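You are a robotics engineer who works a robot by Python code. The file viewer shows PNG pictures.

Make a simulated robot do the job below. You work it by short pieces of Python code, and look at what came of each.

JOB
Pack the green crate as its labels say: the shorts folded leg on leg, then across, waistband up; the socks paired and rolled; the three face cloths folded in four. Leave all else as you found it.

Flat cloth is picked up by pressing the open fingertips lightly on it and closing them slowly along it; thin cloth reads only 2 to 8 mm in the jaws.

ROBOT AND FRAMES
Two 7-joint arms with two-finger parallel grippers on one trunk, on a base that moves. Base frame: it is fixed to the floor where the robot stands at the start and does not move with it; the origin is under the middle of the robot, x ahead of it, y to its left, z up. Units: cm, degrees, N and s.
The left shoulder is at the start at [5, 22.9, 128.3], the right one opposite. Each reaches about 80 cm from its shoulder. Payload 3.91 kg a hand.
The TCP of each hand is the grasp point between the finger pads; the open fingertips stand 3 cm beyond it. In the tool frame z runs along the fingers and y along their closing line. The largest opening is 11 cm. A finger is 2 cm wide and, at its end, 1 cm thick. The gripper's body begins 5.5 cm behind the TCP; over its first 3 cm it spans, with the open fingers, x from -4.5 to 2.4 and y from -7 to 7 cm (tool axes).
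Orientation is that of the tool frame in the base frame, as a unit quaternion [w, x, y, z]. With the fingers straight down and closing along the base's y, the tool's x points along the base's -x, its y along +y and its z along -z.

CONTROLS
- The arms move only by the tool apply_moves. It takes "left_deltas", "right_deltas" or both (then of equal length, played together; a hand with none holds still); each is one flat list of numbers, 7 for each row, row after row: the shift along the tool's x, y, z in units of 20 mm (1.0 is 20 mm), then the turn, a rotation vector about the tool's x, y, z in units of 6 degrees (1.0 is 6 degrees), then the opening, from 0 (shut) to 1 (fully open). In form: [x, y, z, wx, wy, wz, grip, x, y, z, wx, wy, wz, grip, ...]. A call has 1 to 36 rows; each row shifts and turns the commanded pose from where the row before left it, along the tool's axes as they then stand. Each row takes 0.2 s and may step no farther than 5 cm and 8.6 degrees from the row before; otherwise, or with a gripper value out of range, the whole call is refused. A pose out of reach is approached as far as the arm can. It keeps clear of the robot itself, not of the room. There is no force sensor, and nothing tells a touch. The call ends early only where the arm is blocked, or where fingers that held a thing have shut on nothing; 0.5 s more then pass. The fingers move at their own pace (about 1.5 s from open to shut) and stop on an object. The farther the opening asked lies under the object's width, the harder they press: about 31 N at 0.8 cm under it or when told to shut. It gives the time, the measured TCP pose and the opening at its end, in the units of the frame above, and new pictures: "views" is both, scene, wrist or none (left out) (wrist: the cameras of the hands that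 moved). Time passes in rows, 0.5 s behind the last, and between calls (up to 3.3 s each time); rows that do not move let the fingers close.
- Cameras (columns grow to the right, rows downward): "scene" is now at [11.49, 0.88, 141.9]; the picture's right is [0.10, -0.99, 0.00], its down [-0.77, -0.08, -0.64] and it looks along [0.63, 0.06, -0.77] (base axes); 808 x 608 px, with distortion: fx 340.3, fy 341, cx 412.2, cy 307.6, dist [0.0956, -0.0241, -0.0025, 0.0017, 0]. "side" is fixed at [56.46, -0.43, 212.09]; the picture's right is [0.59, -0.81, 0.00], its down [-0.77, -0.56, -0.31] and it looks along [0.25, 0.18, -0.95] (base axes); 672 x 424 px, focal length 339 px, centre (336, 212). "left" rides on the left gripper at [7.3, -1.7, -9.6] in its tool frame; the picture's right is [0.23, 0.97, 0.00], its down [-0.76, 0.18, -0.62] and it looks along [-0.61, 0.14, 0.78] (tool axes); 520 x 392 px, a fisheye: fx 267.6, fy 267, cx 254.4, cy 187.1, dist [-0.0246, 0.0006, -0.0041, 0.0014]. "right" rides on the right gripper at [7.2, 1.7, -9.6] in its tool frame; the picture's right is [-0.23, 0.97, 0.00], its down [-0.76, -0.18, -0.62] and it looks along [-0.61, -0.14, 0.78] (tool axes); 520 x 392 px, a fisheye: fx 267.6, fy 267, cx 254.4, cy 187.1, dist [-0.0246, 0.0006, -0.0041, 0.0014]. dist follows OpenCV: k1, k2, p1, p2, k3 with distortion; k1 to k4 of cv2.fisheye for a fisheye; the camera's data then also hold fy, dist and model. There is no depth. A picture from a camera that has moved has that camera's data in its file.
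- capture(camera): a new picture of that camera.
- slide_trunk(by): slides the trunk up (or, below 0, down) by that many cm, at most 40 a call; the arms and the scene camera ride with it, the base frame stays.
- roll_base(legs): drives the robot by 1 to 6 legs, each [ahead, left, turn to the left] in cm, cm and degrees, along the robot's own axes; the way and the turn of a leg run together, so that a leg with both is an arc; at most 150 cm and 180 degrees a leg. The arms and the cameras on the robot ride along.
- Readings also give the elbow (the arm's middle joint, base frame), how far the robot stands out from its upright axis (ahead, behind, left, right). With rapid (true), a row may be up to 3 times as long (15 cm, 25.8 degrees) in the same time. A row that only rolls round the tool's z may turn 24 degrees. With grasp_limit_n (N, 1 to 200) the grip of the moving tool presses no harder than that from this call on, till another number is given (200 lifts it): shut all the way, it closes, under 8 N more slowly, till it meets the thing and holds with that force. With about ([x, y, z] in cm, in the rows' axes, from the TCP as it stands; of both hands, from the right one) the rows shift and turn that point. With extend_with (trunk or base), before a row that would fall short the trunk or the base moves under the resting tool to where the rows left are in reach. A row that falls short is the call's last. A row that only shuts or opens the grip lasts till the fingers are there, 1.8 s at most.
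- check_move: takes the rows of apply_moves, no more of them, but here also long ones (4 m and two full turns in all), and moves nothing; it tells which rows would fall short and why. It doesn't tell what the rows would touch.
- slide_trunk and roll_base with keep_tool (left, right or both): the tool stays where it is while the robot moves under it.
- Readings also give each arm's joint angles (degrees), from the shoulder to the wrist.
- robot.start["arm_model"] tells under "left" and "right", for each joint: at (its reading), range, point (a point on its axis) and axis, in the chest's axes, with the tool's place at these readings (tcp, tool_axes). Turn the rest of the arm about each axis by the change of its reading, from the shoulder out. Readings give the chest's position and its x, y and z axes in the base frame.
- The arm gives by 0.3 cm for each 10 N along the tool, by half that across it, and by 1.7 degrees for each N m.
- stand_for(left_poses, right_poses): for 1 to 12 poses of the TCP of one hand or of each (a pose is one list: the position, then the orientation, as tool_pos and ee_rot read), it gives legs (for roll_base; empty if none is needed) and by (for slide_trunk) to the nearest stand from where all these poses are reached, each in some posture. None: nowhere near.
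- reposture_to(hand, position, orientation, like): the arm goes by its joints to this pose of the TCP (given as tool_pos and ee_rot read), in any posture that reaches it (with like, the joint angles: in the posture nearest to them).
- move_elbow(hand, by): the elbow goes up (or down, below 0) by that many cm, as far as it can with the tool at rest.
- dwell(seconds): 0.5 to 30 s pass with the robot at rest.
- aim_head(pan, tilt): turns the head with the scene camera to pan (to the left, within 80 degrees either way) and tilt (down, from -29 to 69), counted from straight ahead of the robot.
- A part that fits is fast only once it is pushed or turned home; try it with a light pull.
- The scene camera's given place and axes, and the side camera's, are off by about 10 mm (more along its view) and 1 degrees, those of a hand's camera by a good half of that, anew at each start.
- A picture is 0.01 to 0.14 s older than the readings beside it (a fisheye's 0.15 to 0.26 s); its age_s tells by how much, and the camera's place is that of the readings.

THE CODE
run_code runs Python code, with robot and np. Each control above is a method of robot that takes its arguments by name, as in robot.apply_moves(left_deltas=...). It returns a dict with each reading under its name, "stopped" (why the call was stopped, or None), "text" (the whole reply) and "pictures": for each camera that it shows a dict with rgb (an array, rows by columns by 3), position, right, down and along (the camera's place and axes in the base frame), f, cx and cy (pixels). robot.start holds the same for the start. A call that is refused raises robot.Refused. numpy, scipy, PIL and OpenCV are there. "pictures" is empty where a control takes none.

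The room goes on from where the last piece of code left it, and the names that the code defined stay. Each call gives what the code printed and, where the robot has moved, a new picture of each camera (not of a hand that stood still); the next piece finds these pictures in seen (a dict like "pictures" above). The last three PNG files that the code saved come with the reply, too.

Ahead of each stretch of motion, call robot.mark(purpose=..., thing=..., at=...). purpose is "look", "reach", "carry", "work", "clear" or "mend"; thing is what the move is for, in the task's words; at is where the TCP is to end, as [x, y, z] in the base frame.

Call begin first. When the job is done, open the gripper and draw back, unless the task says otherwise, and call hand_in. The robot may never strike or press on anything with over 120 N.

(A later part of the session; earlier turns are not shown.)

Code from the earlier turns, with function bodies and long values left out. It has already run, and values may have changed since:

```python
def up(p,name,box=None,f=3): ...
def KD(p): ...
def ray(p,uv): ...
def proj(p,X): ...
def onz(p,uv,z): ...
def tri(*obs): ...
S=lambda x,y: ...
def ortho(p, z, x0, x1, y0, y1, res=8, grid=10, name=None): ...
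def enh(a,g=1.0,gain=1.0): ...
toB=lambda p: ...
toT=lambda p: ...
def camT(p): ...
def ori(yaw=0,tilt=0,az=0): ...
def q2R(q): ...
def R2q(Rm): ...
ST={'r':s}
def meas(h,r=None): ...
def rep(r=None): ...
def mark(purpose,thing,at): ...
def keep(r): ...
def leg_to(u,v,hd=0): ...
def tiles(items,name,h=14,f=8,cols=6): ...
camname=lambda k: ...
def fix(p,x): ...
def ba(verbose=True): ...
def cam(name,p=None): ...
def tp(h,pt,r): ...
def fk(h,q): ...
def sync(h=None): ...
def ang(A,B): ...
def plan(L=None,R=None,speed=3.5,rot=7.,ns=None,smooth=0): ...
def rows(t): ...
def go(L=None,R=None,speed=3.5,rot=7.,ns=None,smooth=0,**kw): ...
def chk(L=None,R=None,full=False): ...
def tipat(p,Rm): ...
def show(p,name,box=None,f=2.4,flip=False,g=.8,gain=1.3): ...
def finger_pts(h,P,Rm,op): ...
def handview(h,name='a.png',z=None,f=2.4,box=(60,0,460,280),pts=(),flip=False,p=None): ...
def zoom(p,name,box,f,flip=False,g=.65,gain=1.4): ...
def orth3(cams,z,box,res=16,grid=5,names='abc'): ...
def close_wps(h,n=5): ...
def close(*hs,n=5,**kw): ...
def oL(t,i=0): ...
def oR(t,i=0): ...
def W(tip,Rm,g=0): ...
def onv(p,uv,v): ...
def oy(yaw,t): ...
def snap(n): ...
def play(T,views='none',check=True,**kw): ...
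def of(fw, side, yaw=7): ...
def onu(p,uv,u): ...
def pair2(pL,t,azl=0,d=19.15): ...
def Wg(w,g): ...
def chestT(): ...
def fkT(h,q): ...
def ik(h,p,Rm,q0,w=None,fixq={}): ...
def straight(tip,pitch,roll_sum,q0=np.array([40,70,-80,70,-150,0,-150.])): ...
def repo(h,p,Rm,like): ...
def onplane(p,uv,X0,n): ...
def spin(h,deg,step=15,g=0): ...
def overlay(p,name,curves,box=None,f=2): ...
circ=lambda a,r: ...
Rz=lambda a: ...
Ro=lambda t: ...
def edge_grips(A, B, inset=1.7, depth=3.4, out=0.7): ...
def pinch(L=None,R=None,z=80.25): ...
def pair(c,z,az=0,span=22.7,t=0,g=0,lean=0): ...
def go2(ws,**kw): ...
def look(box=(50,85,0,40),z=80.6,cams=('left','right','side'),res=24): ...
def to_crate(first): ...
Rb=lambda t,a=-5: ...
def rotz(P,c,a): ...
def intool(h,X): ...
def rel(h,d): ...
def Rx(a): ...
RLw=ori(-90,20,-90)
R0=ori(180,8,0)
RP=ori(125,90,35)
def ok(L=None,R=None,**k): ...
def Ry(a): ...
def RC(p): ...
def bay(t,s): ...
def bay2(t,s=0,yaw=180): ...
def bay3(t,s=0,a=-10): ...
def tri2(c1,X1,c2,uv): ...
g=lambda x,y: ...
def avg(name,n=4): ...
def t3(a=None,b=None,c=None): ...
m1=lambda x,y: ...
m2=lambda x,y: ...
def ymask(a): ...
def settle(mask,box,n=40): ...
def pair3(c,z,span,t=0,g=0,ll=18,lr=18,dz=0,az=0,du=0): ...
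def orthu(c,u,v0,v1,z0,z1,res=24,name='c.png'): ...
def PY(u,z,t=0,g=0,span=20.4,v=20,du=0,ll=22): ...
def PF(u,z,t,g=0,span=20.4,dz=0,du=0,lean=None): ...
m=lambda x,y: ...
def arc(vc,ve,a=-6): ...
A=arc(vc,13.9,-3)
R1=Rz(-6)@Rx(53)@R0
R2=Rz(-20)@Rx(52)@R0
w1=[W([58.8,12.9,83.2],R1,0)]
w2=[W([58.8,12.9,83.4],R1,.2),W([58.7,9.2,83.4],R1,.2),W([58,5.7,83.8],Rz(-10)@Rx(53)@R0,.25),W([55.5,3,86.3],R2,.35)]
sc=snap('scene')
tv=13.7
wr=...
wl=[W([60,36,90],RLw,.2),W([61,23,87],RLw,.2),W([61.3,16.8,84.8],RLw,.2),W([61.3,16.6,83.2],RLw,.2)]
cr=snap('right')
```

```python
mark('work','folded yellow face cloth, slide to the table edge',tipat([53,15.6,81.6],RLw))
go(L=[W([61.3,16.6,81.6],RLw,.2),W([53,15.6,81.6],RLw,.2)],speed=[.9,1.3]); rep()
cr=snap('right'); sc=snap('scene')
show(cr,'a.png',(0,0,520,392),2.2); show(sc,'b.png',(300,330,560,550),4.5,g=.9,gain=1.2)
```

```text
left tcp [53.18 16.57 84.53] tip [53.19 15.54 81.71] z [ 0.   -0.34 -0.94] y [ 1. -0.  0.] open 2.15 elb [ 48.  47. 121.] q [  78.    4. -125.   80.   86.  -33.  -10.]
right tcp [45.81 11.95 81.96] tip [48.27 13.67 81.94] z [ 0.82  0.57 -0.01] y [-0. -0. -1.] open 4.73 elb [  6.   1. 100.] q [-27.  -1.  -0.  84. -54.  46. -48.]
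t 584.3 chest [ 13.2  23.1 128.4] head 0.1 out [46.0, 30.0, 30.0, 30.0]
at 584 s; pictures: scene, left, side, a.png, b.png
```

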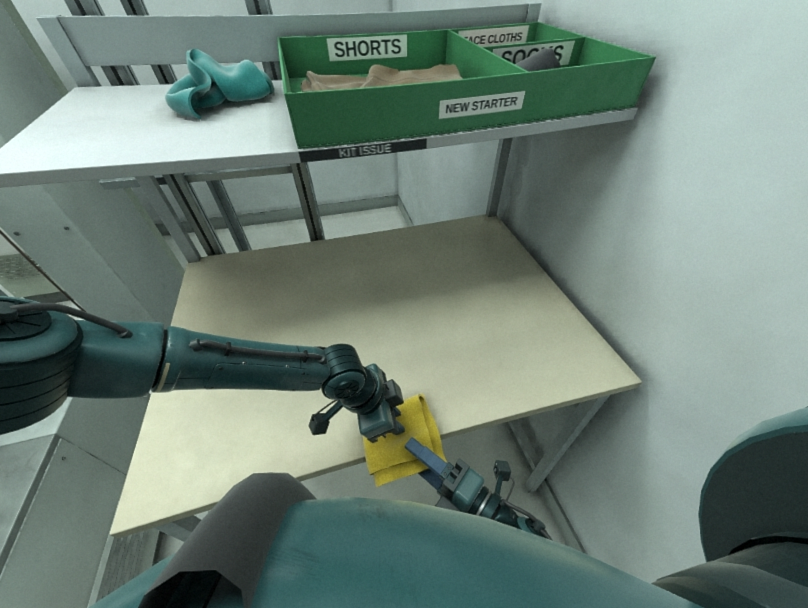

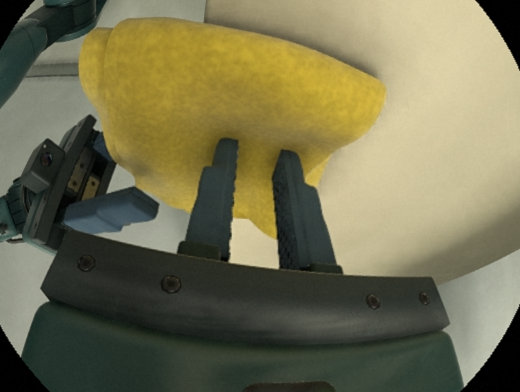

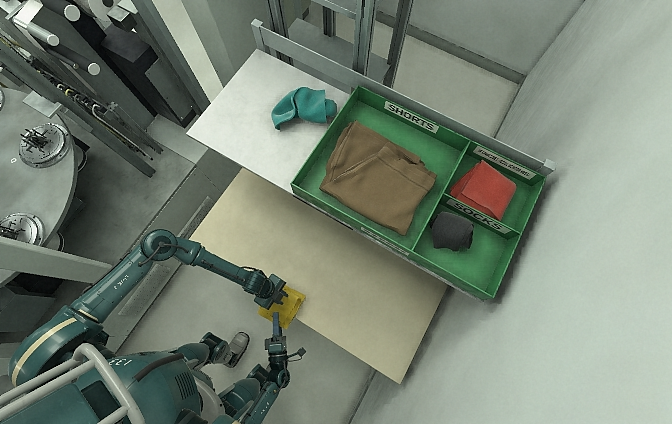

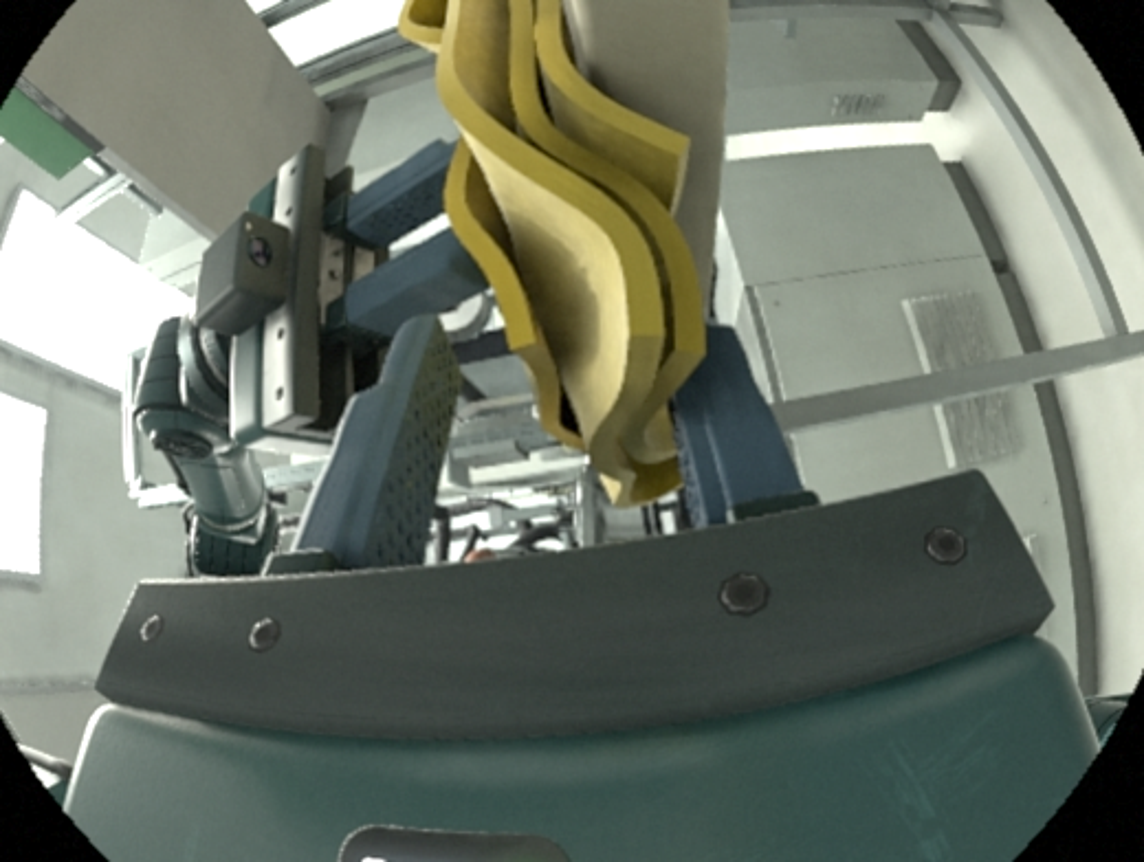

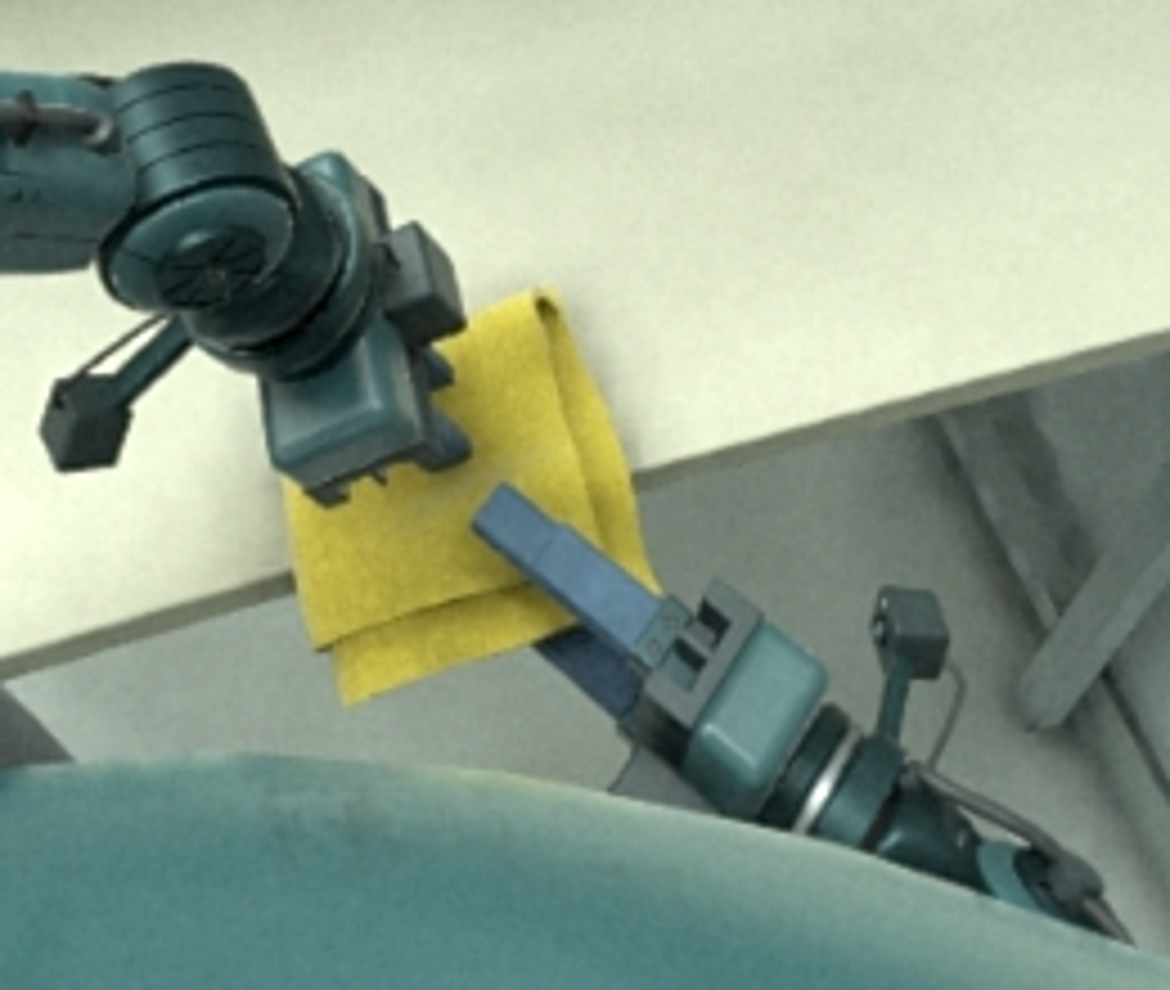

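```python
mark('reach','folded yellow face cloth',tipat([48.25,tv,80.9],RP))
go(R=[W([48.25,tv,81.35],RP,.27),W([48.25,tv,80.9],RP,.16),(None,None,0)],ns=[2,2]); rep()
RCy=Rz(-22)@ori(0,36,0); RLc=Rz(-20)@ori(-90,35,0)
wl=[W([54.5,19.5,86],RLw,.2),W([57,33,95],RLw,.2),W([60,41,108],ori(-95,20,-50),.25),W([63,43,125],RLc,.3),W([68,42,139],RLc,.35)]
wr=[None,W([51,tv,86.5],Ry(45)@RP,0),W([55,12,96],Rz(-15)@Ry(90)@RP,0),W([60,7,119],ori(25,36,25),0),W([64,1,142],RCy,0)]
print(ok(L=wl,R=wr,rot=6.5))
```

```text
left tcp [53.17 16.56 84.54] tip [53.18 15.53 81.72] z [ 0.   -0.34 -0.94] y [ 1. -0.  0.] open 2.15 elb [ 48.  47. 121.] q [  78.    4. -125.   80.   86.  -33.  -10.]
right tcp [45.87 11.93 81.95] tip [48.33 13.65 81.92] z [ 0.82  0.57 -0.01] y [-0.   -0.01 -1.  ] open 0.9 elb [  6.   1. 100.] q [-27.  -1.  -0.  85. -54.  45. -48.]
t 586.4 chest [ 13.2  23.1 128.4] head 0.1 out [46.0, 30.0, 30.0, 30.0]
(True, 'every row is in reach')
at 586 s; pictures: scene, right, side
```

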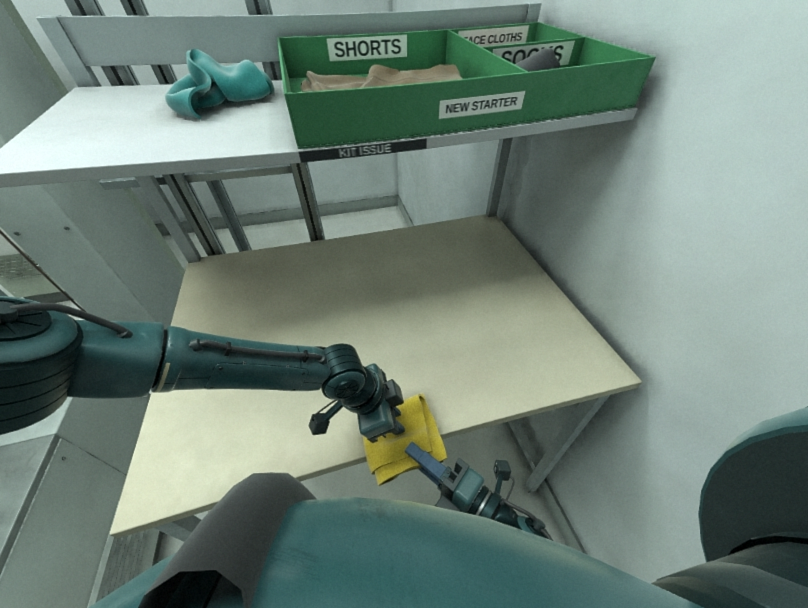

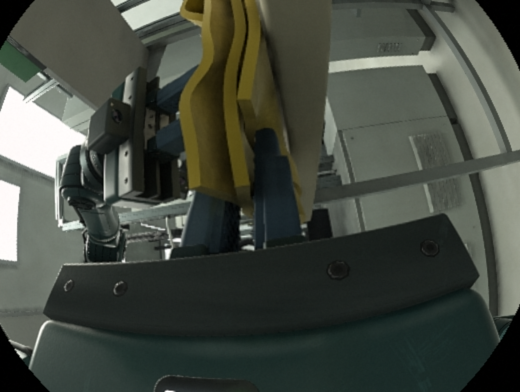

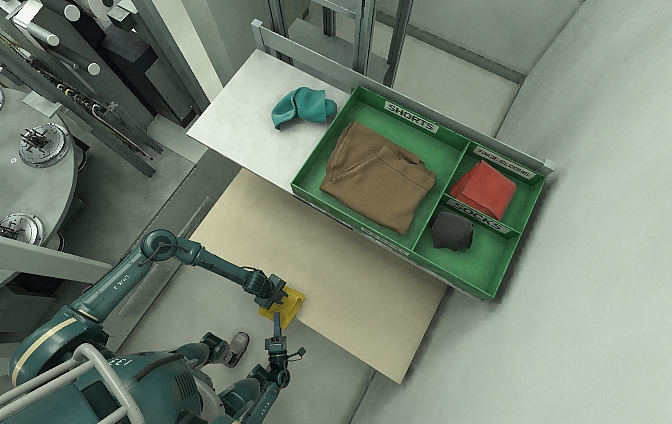

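```python
print(ST['r']['text'][:1500])
cr=avg('right',3); cl=avg('left',3); sc=avg('scene',3)
show(cr,'a.png',(140,0,360,270),4.2,g=.75,gain=1.4); show(sc,'b.png',(340,380,480,500),8,g=.9,gain=1.2); show(cl,'c.png',(0,0,300,300),3.6,g=.9,gain=1.2)
```

```text
clock: 586.4
left_tool_pos: [51.3, 21.67, 84.54]
left_ee_rot: [0.13, 0.662, 0.729, -0.116]
left_opening: 2.15
left_joint angles: [77.5, 3.9, -124.9, 80.3, 85.8, -33.3, -10.1]
left_elbow: [43.5, 51.0, 120.6]
right_tool_pos: [44.49, 16.35, 81.95]
right_ee_rot: [-0.639, 0.646, -0.295, 0.295]
right_opening: 0.9
right_joint angles: [-26.8, -0.9, -0.4, 84.6, -53.8, 45.4, -47.9]
right_elbow: [5.91, 1.28, 99.8]
right joints allow a turn about the tool's z of: [0.0, -10.0]
trunk travel left (down, up): [-50.3, 0.0]
robot x, y, heading: [10.89, 24.04, 5.7]
stands out: [46.0, 30.0, 30.0, 30.0]
chest position: [10.91, 24.31, 128.37]
chest axes: [[0.9952, 0.0984, 0.0001], [-0.0984, 0.9952, -0.0001], [-0.0001, 0.0001, 1.0]]
head pan, tilt: [-14.9, 46.1]
at 586 s; pictures: a.png, b.png, c.png
```

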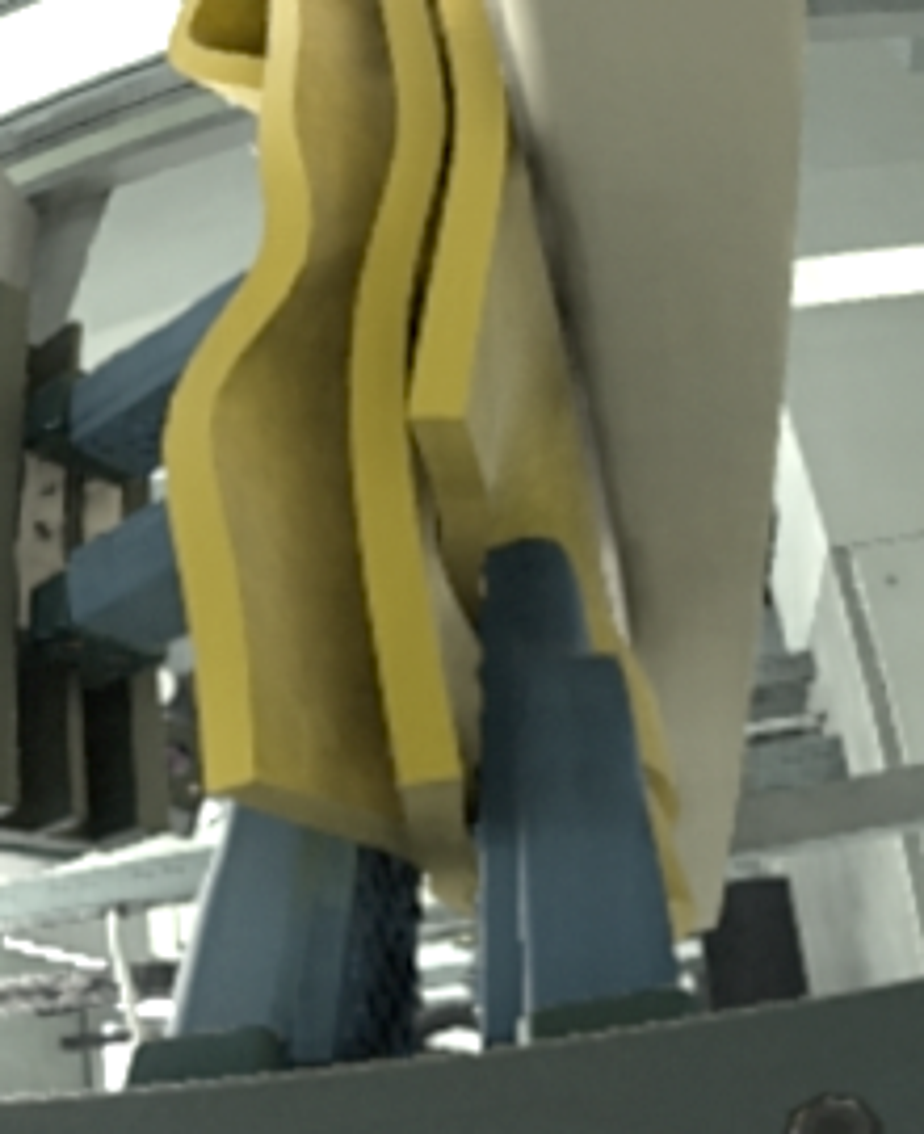

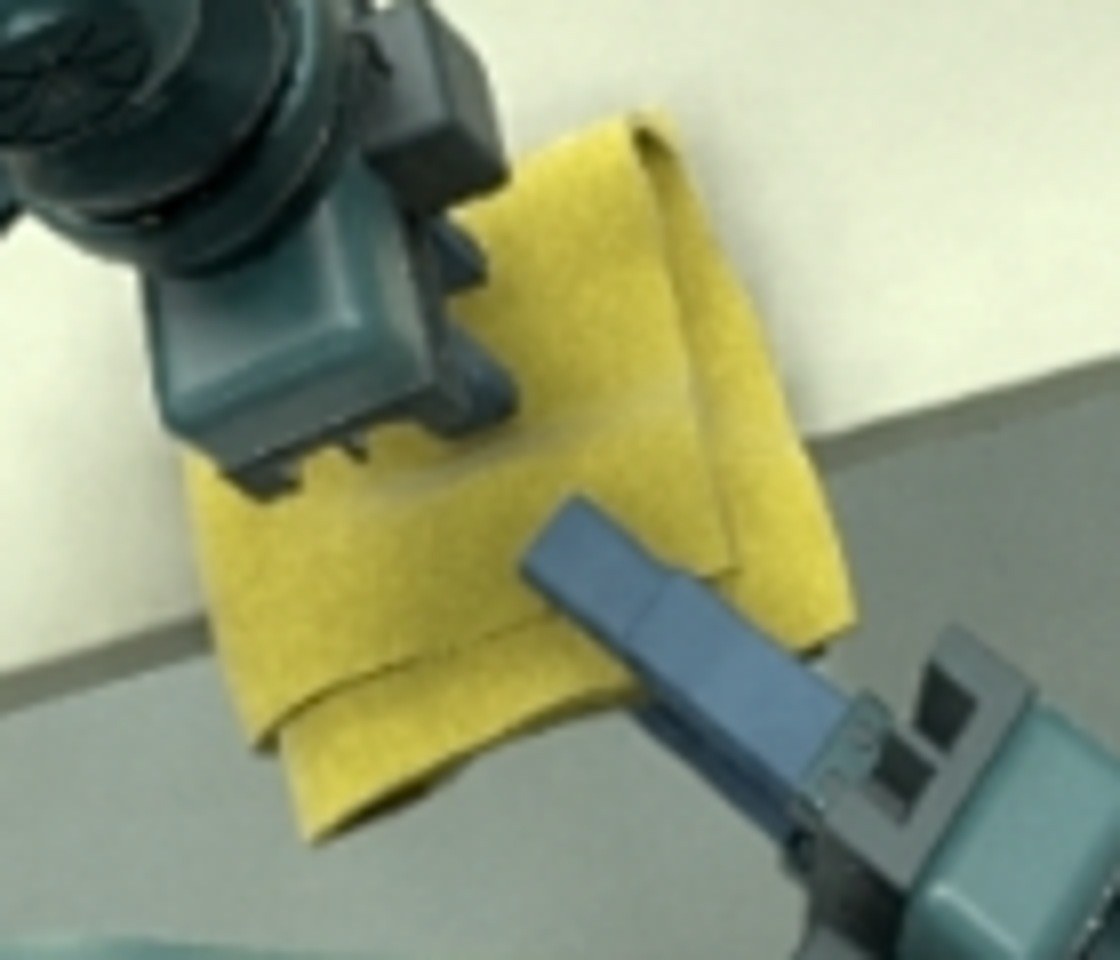

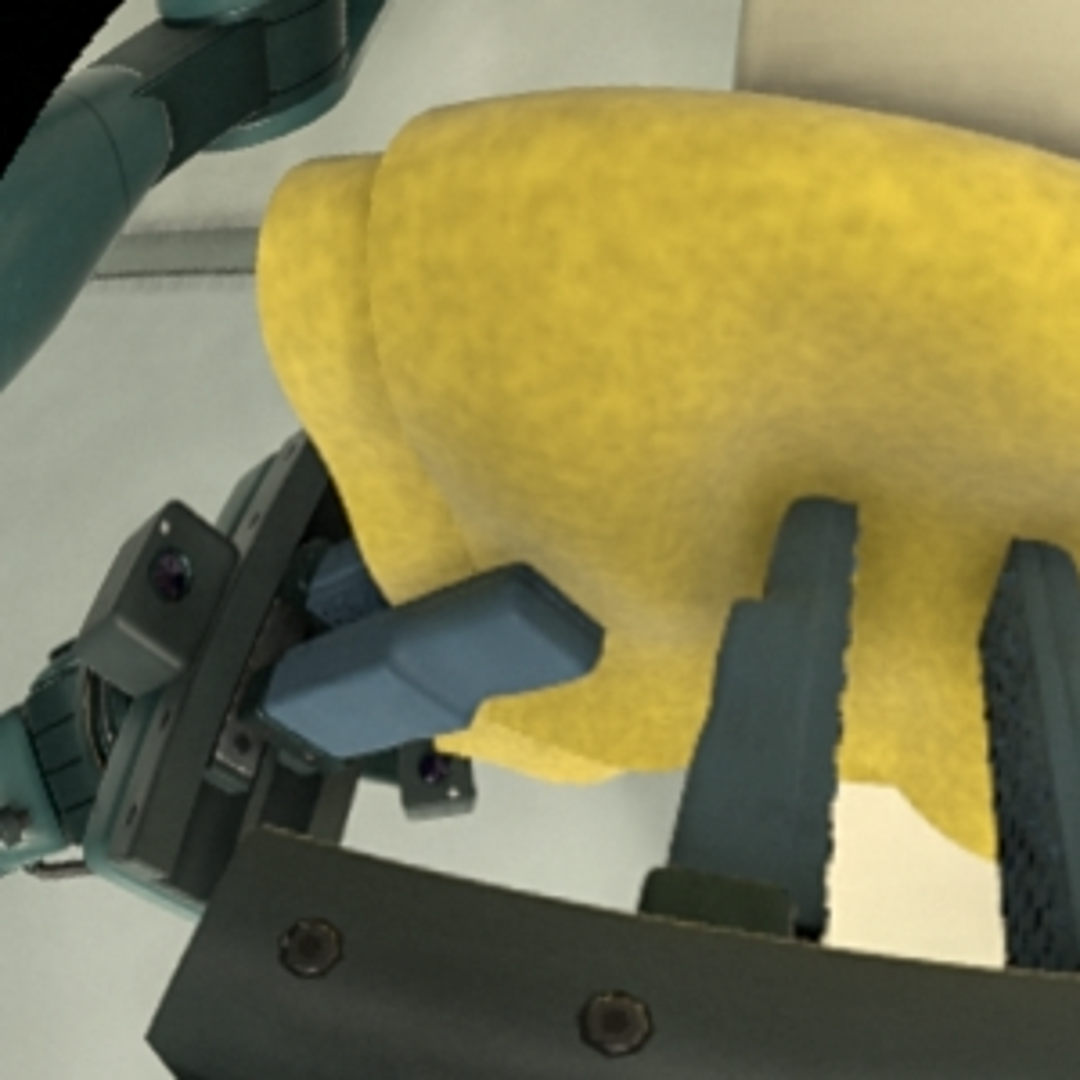

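```python
wr=[None,W([51,tv,87],Ry(45)@RP,0),W([55,12,96],Rz(-15)@Ry(90)@RP,0),W([60,7,119],ori(25,36,25),0),W([64,1,142],RCy,0)]
mark('carry','folded yellow face cloth',wr[-1][0])
go(L=wl,R=wr,speed=3.3,rot=6.5,smooth=1); rep()
cr=snap('right'); sd=snap('side'); show(cr,'a.png',(60,0,460,280),2.6); show(sd,'b.png',(260,210,390,320),8,g=.9,gain=1.2)
```

```text
left tcp [ 66.49  42.6  141.41] tip [ 68.1   42.01 138.95] z [ 0.53 -0.2  -0.82] y [ 0.77 -0.28  0.57] open 3.97 elb [ 35.  65. 146.] q [ 137.   41. -105.   85.  110.  -77.  -66.]
right tcp [ 62.7    1.85 145.49] tip [ 64.33   1.18 143.06] z [ 0.54 -0.22 -0.81] y [ 0.38  0.93 -0.  ] open 0.87 elb [ 38. -16. 146.] q [ 133.   35.  -89.   86.   88. -107.   68.]
t 593.9 chest [ 13.2  23.1 128.4] head 0.1 out [58.0, 30.0, 48.0, 45.0]
at 594 s; pictures: scene, right, left, side, a.png, b.png
```

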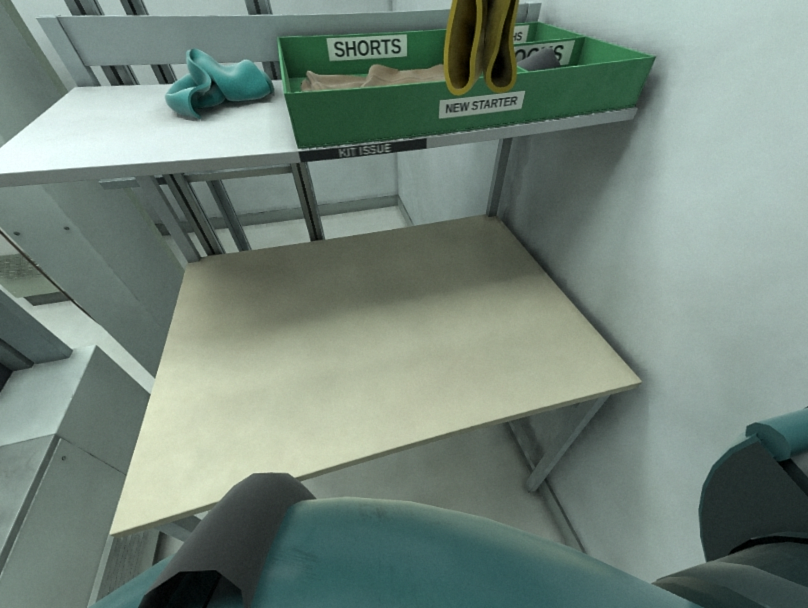

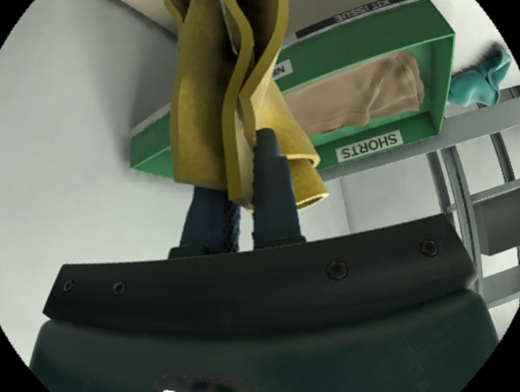

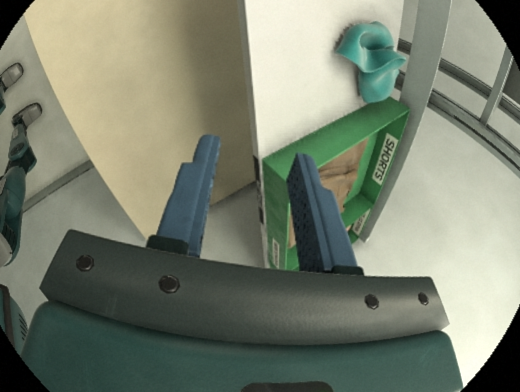

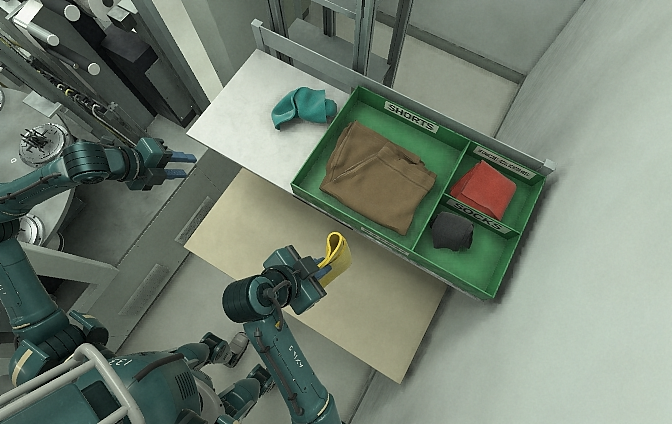

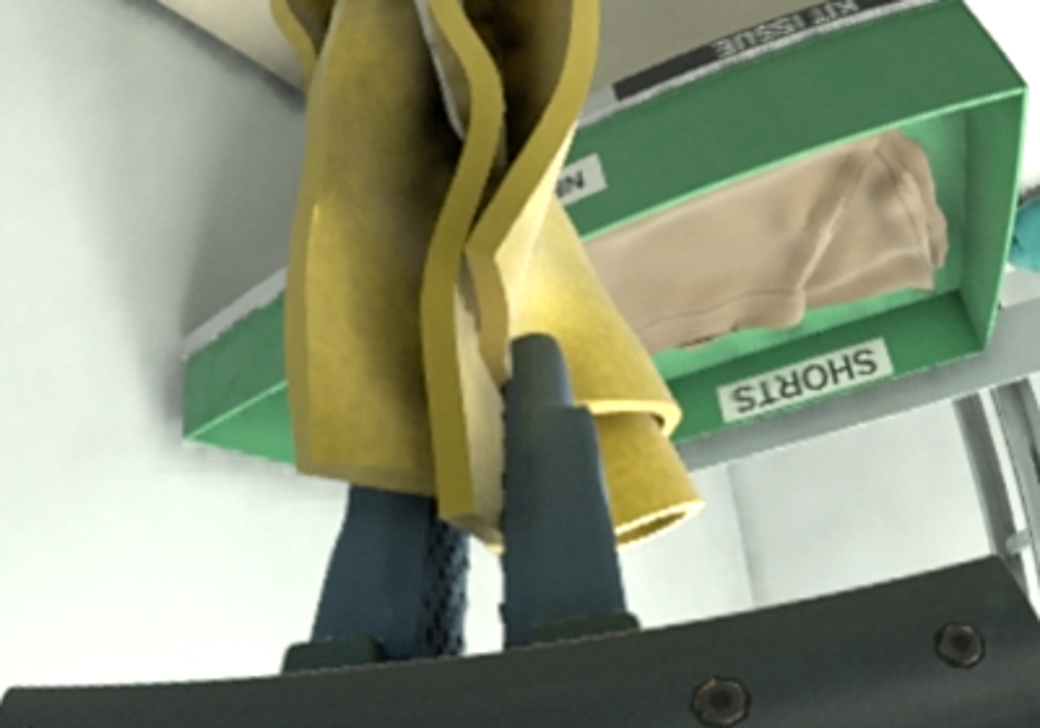

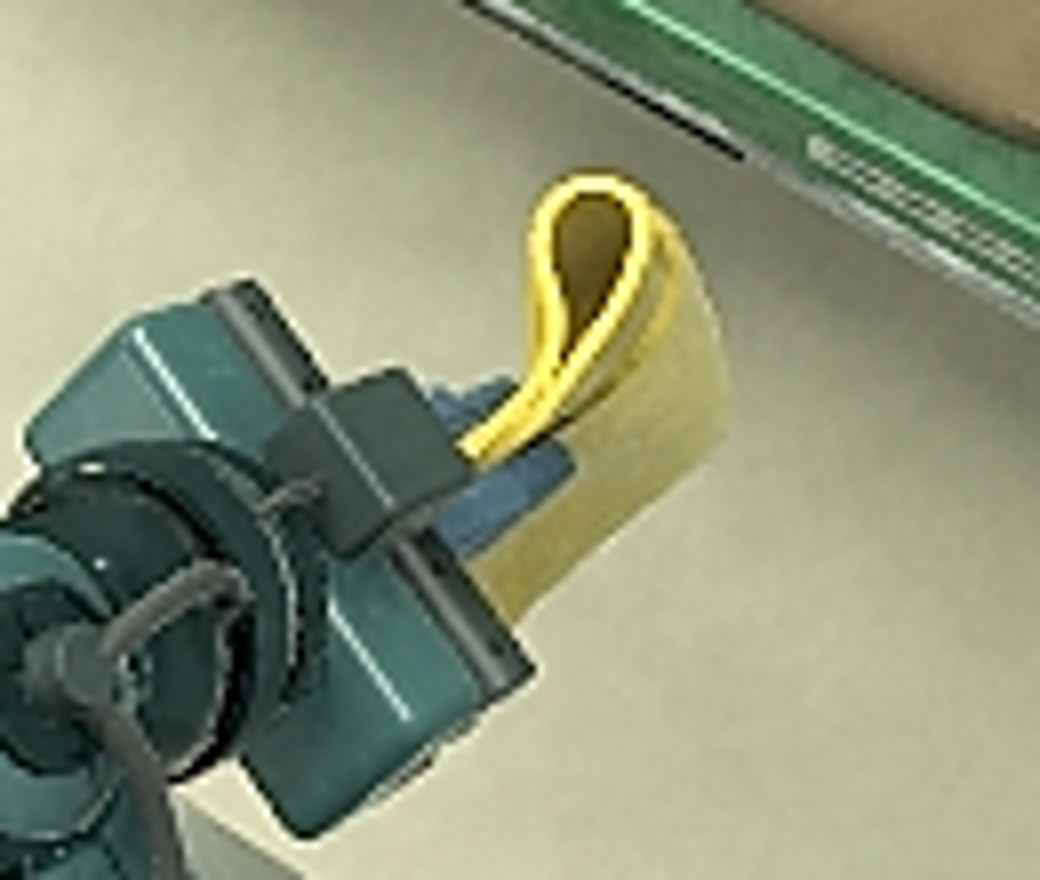

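```python
sync()
mark('carry','folded yellow face cloth into the FACE CLOTHS bay',tipat([106,-21.8,127.7],bay(35,24)))
leg=leg_to(26.5,11.2,22)
r=keep(robot.roll_base(legs=[leg])); sync(); rep()
wr=[W([94,-2,142],bay(39,0)),W([103.5,-14,140.5],bay(40,3)),W([105.6,-21.5,138.3],bay(39,12)),W([106,-26,136.2],bay(37,21)),W([106,-27.2,135],bay(36,26))]
print(ok(R=wr))
```

```text
left tcp [ 68.32  49.52 141.33] tip [ 70.03  49.59 138.87] z [ 0.57  0.02 -0.82] y [0.82 0.04 0.57] open 3.97 elb [ 31.  58. 146.] q [ 137.   41. -105.   85.  110.  -77.  -66.]
right tcp [ 80.33  10.38 145.36] tip [ 82.08  10.37 142.92] z [ 0.58 -0.   -0.81] y [ 0.  1. -0.] open 0.9 elb [ 64. -15. 146.] q [ 133.   35.  -89.   86.   88. -107.   68.]
t 596.0 chest [ 26.5  11.2 128.4] head 22.7 out [58.0, 30.0, 48.0, 45.0]
(True, 'every row is in reach')
at 596 s; pictures: scene, right, left, side
```

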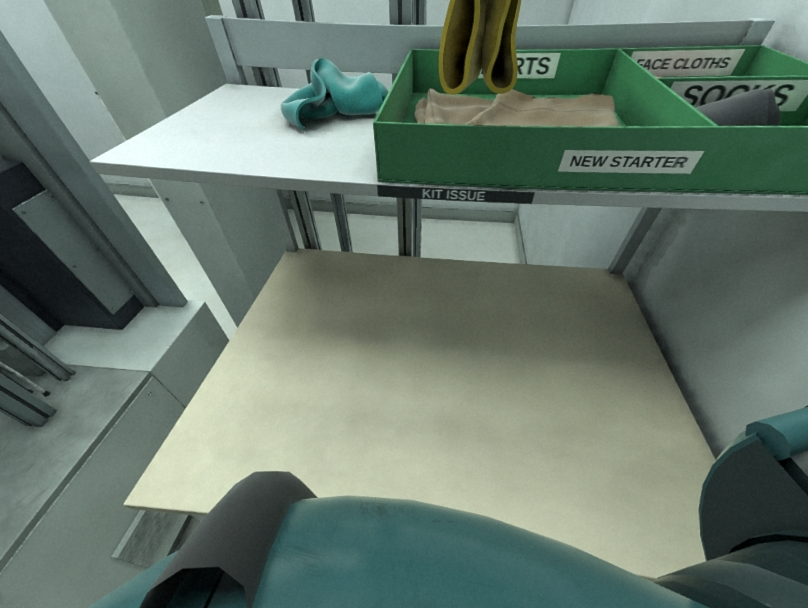

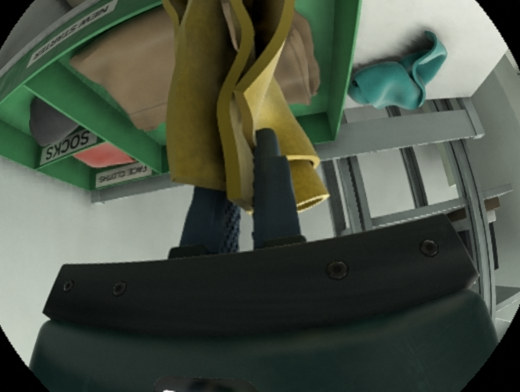

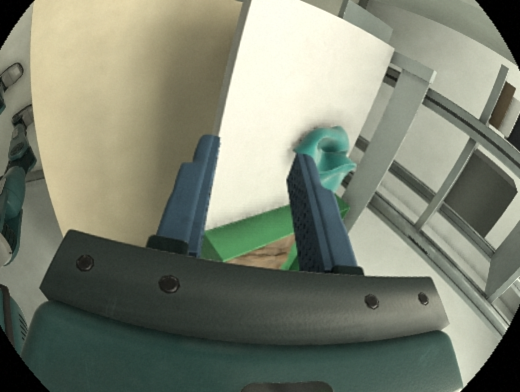

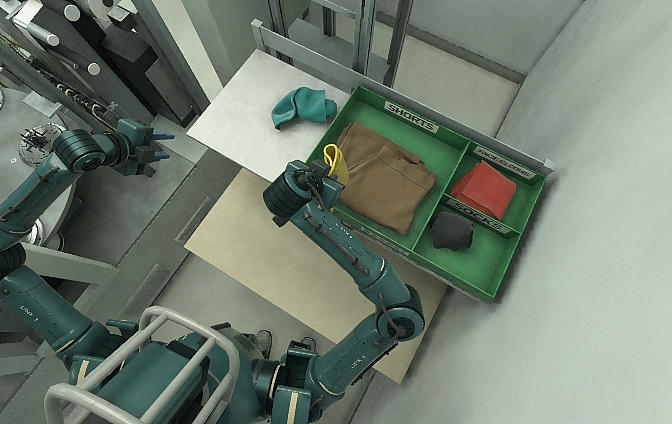

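```python
settle(ymask,(420,0,540,110))
sc=snap('scene'); sd=snap('side'); ms=zoom(sc,'a.png',(410,0,560,120),7,g=.85,gain=1.2); md=zoom(sd,'b.png',(285,130,375,220),11,g=.9,gain=1.2)
for u in (74.5,76.5,78.5): print(onu(sc,(461,93),u).round(1),onu(sc,(500,92),u).round(1))
orth3([sd],135,(68,96,0,26),res=34,names='c')
```

```text
settled after 5
[ 74.5  12.3 133.5] [ 74.5   8.8 133.6]
[ 76.5  12.3 133. ] [ 76.5   8.6 133.1]
[ 78.5  12.3 132.5] [ 78.5   8.4 132.6]
at 598 s; pictures: a.png, b.png, c.png
```

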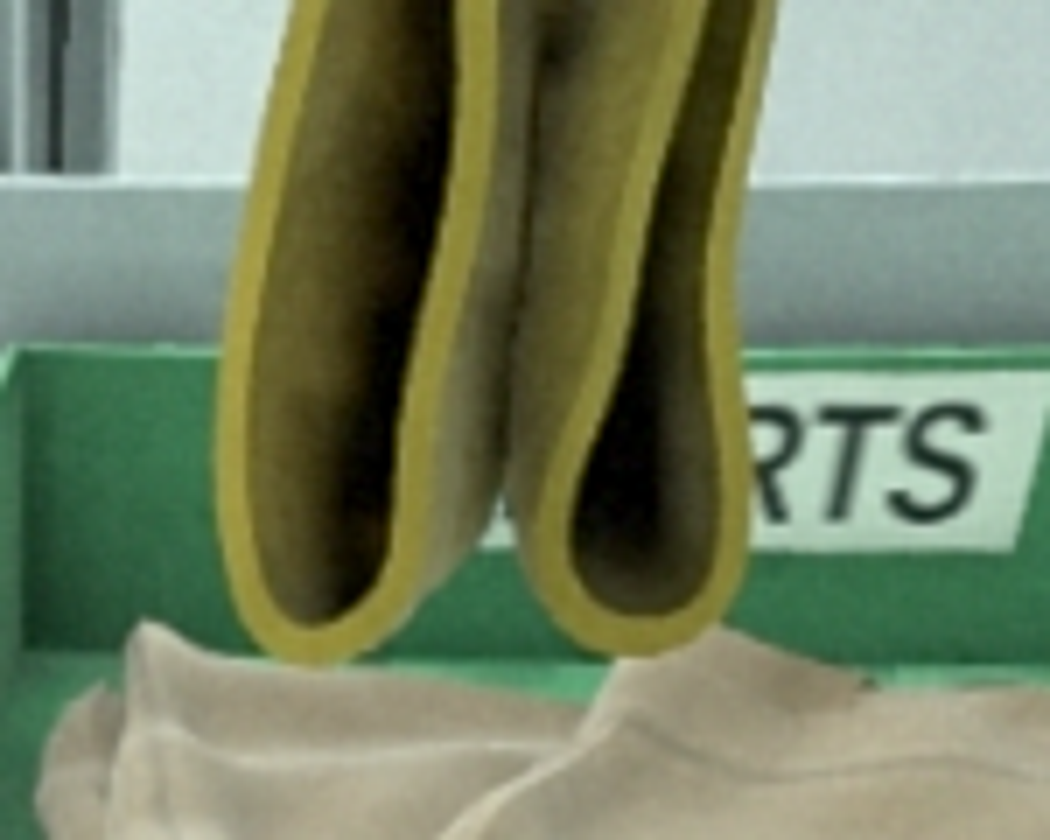

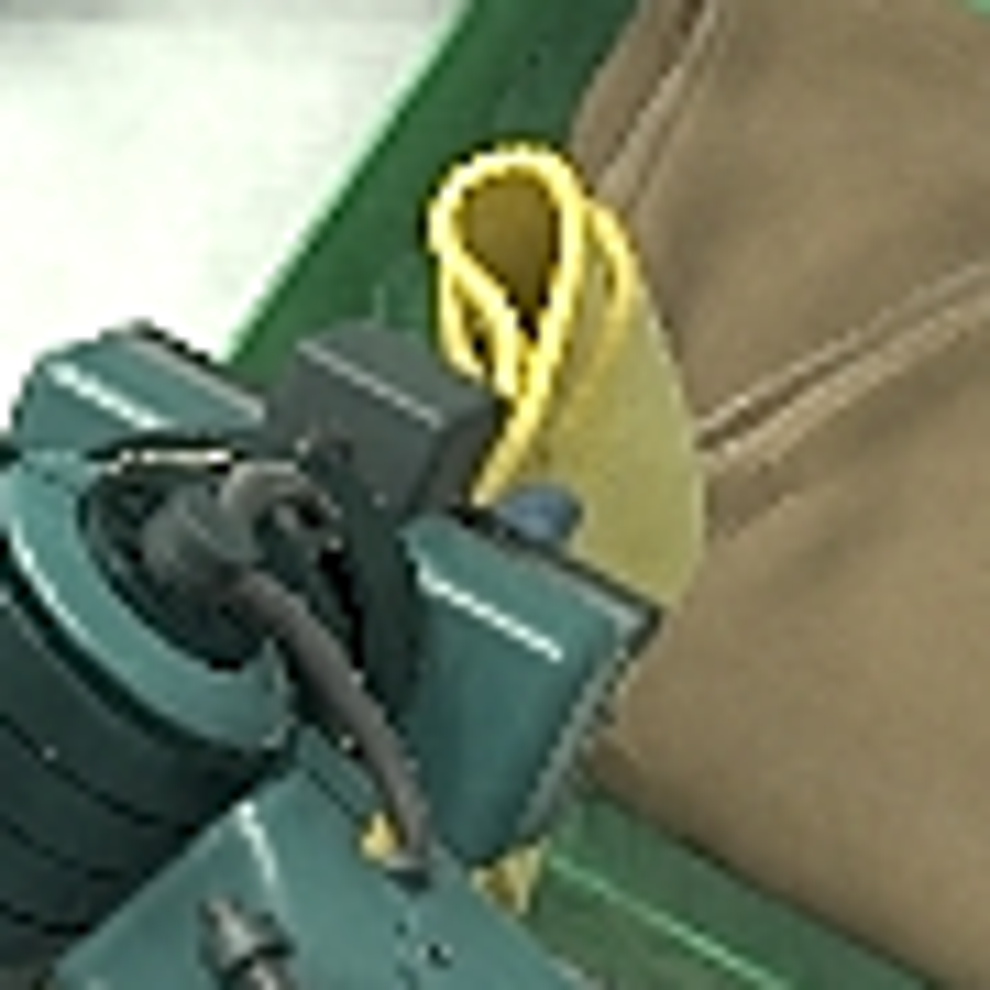

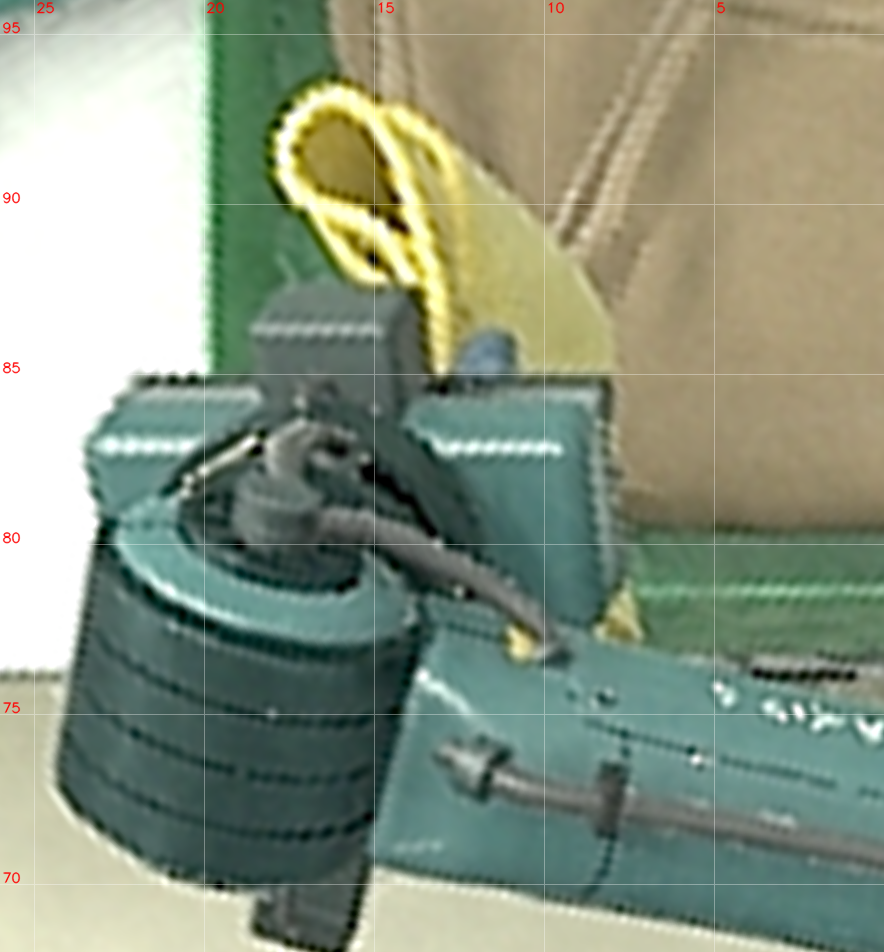

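```python
wr=[W([94,-2,142],bay(39,0)),W([103.5,-14,141],bay(40,3)),W([106,-22,139],bay(39,12)),W([106.4,-27.3,136.8],bay(37,22)),W([106.5,-28.6,135.2],bay(36,27)),
    W([106.5,-27.6,133],bay(35,28)),W([106.4,-24.8,130.3],bay(35,27)),W([106.3,-21.4,128],bay(35,25))]
print(ok(R=wr))
go(R=wr,speed=[3.5,3.2,2.5,2,1.2,1.2,1.2,1.2],smooth=1); rep()
cr=snap('right'); sc=snap('scene'); sd=snap('side')
show(cr,'a.png',(0,0,520,392),2.2,flip=True); show(sd,'b.png',(420,130,560,260),8,g=.9,gain=1.2); show(sc,'c.png',(600,0,808,160),5)
```

```text
(True, 'every row is in reach')
left tcp [ 68.23  49.56 141.38] tip [ 69.94  49.63 138.92] z [ 0.57  0.02 -0.82] y [0.82 0.04 0.57] open 3.97 elb [ 31.  58. 146.] q [ 137.   41. -105.   85.  110.  -78.  -66.]
right tcp [104.5  -20.32 130.4 ] tip [106.22 -21.37 128.18] z [ 0.57 -0.35 -0.74] y [ 0.    0.9  -0.43] open 0.9 elb [ 66. -23. 137.] q [ 116.   52. -104.   52.   65.  -78.   13.]
t 604.5 chest [ 26.4  11.3 128.3] head 22.7 out [63.0, 30.0, 48.0, 62.0]
at 605 s; pictures: scene, right, side, a.png, b.png, c.png
```

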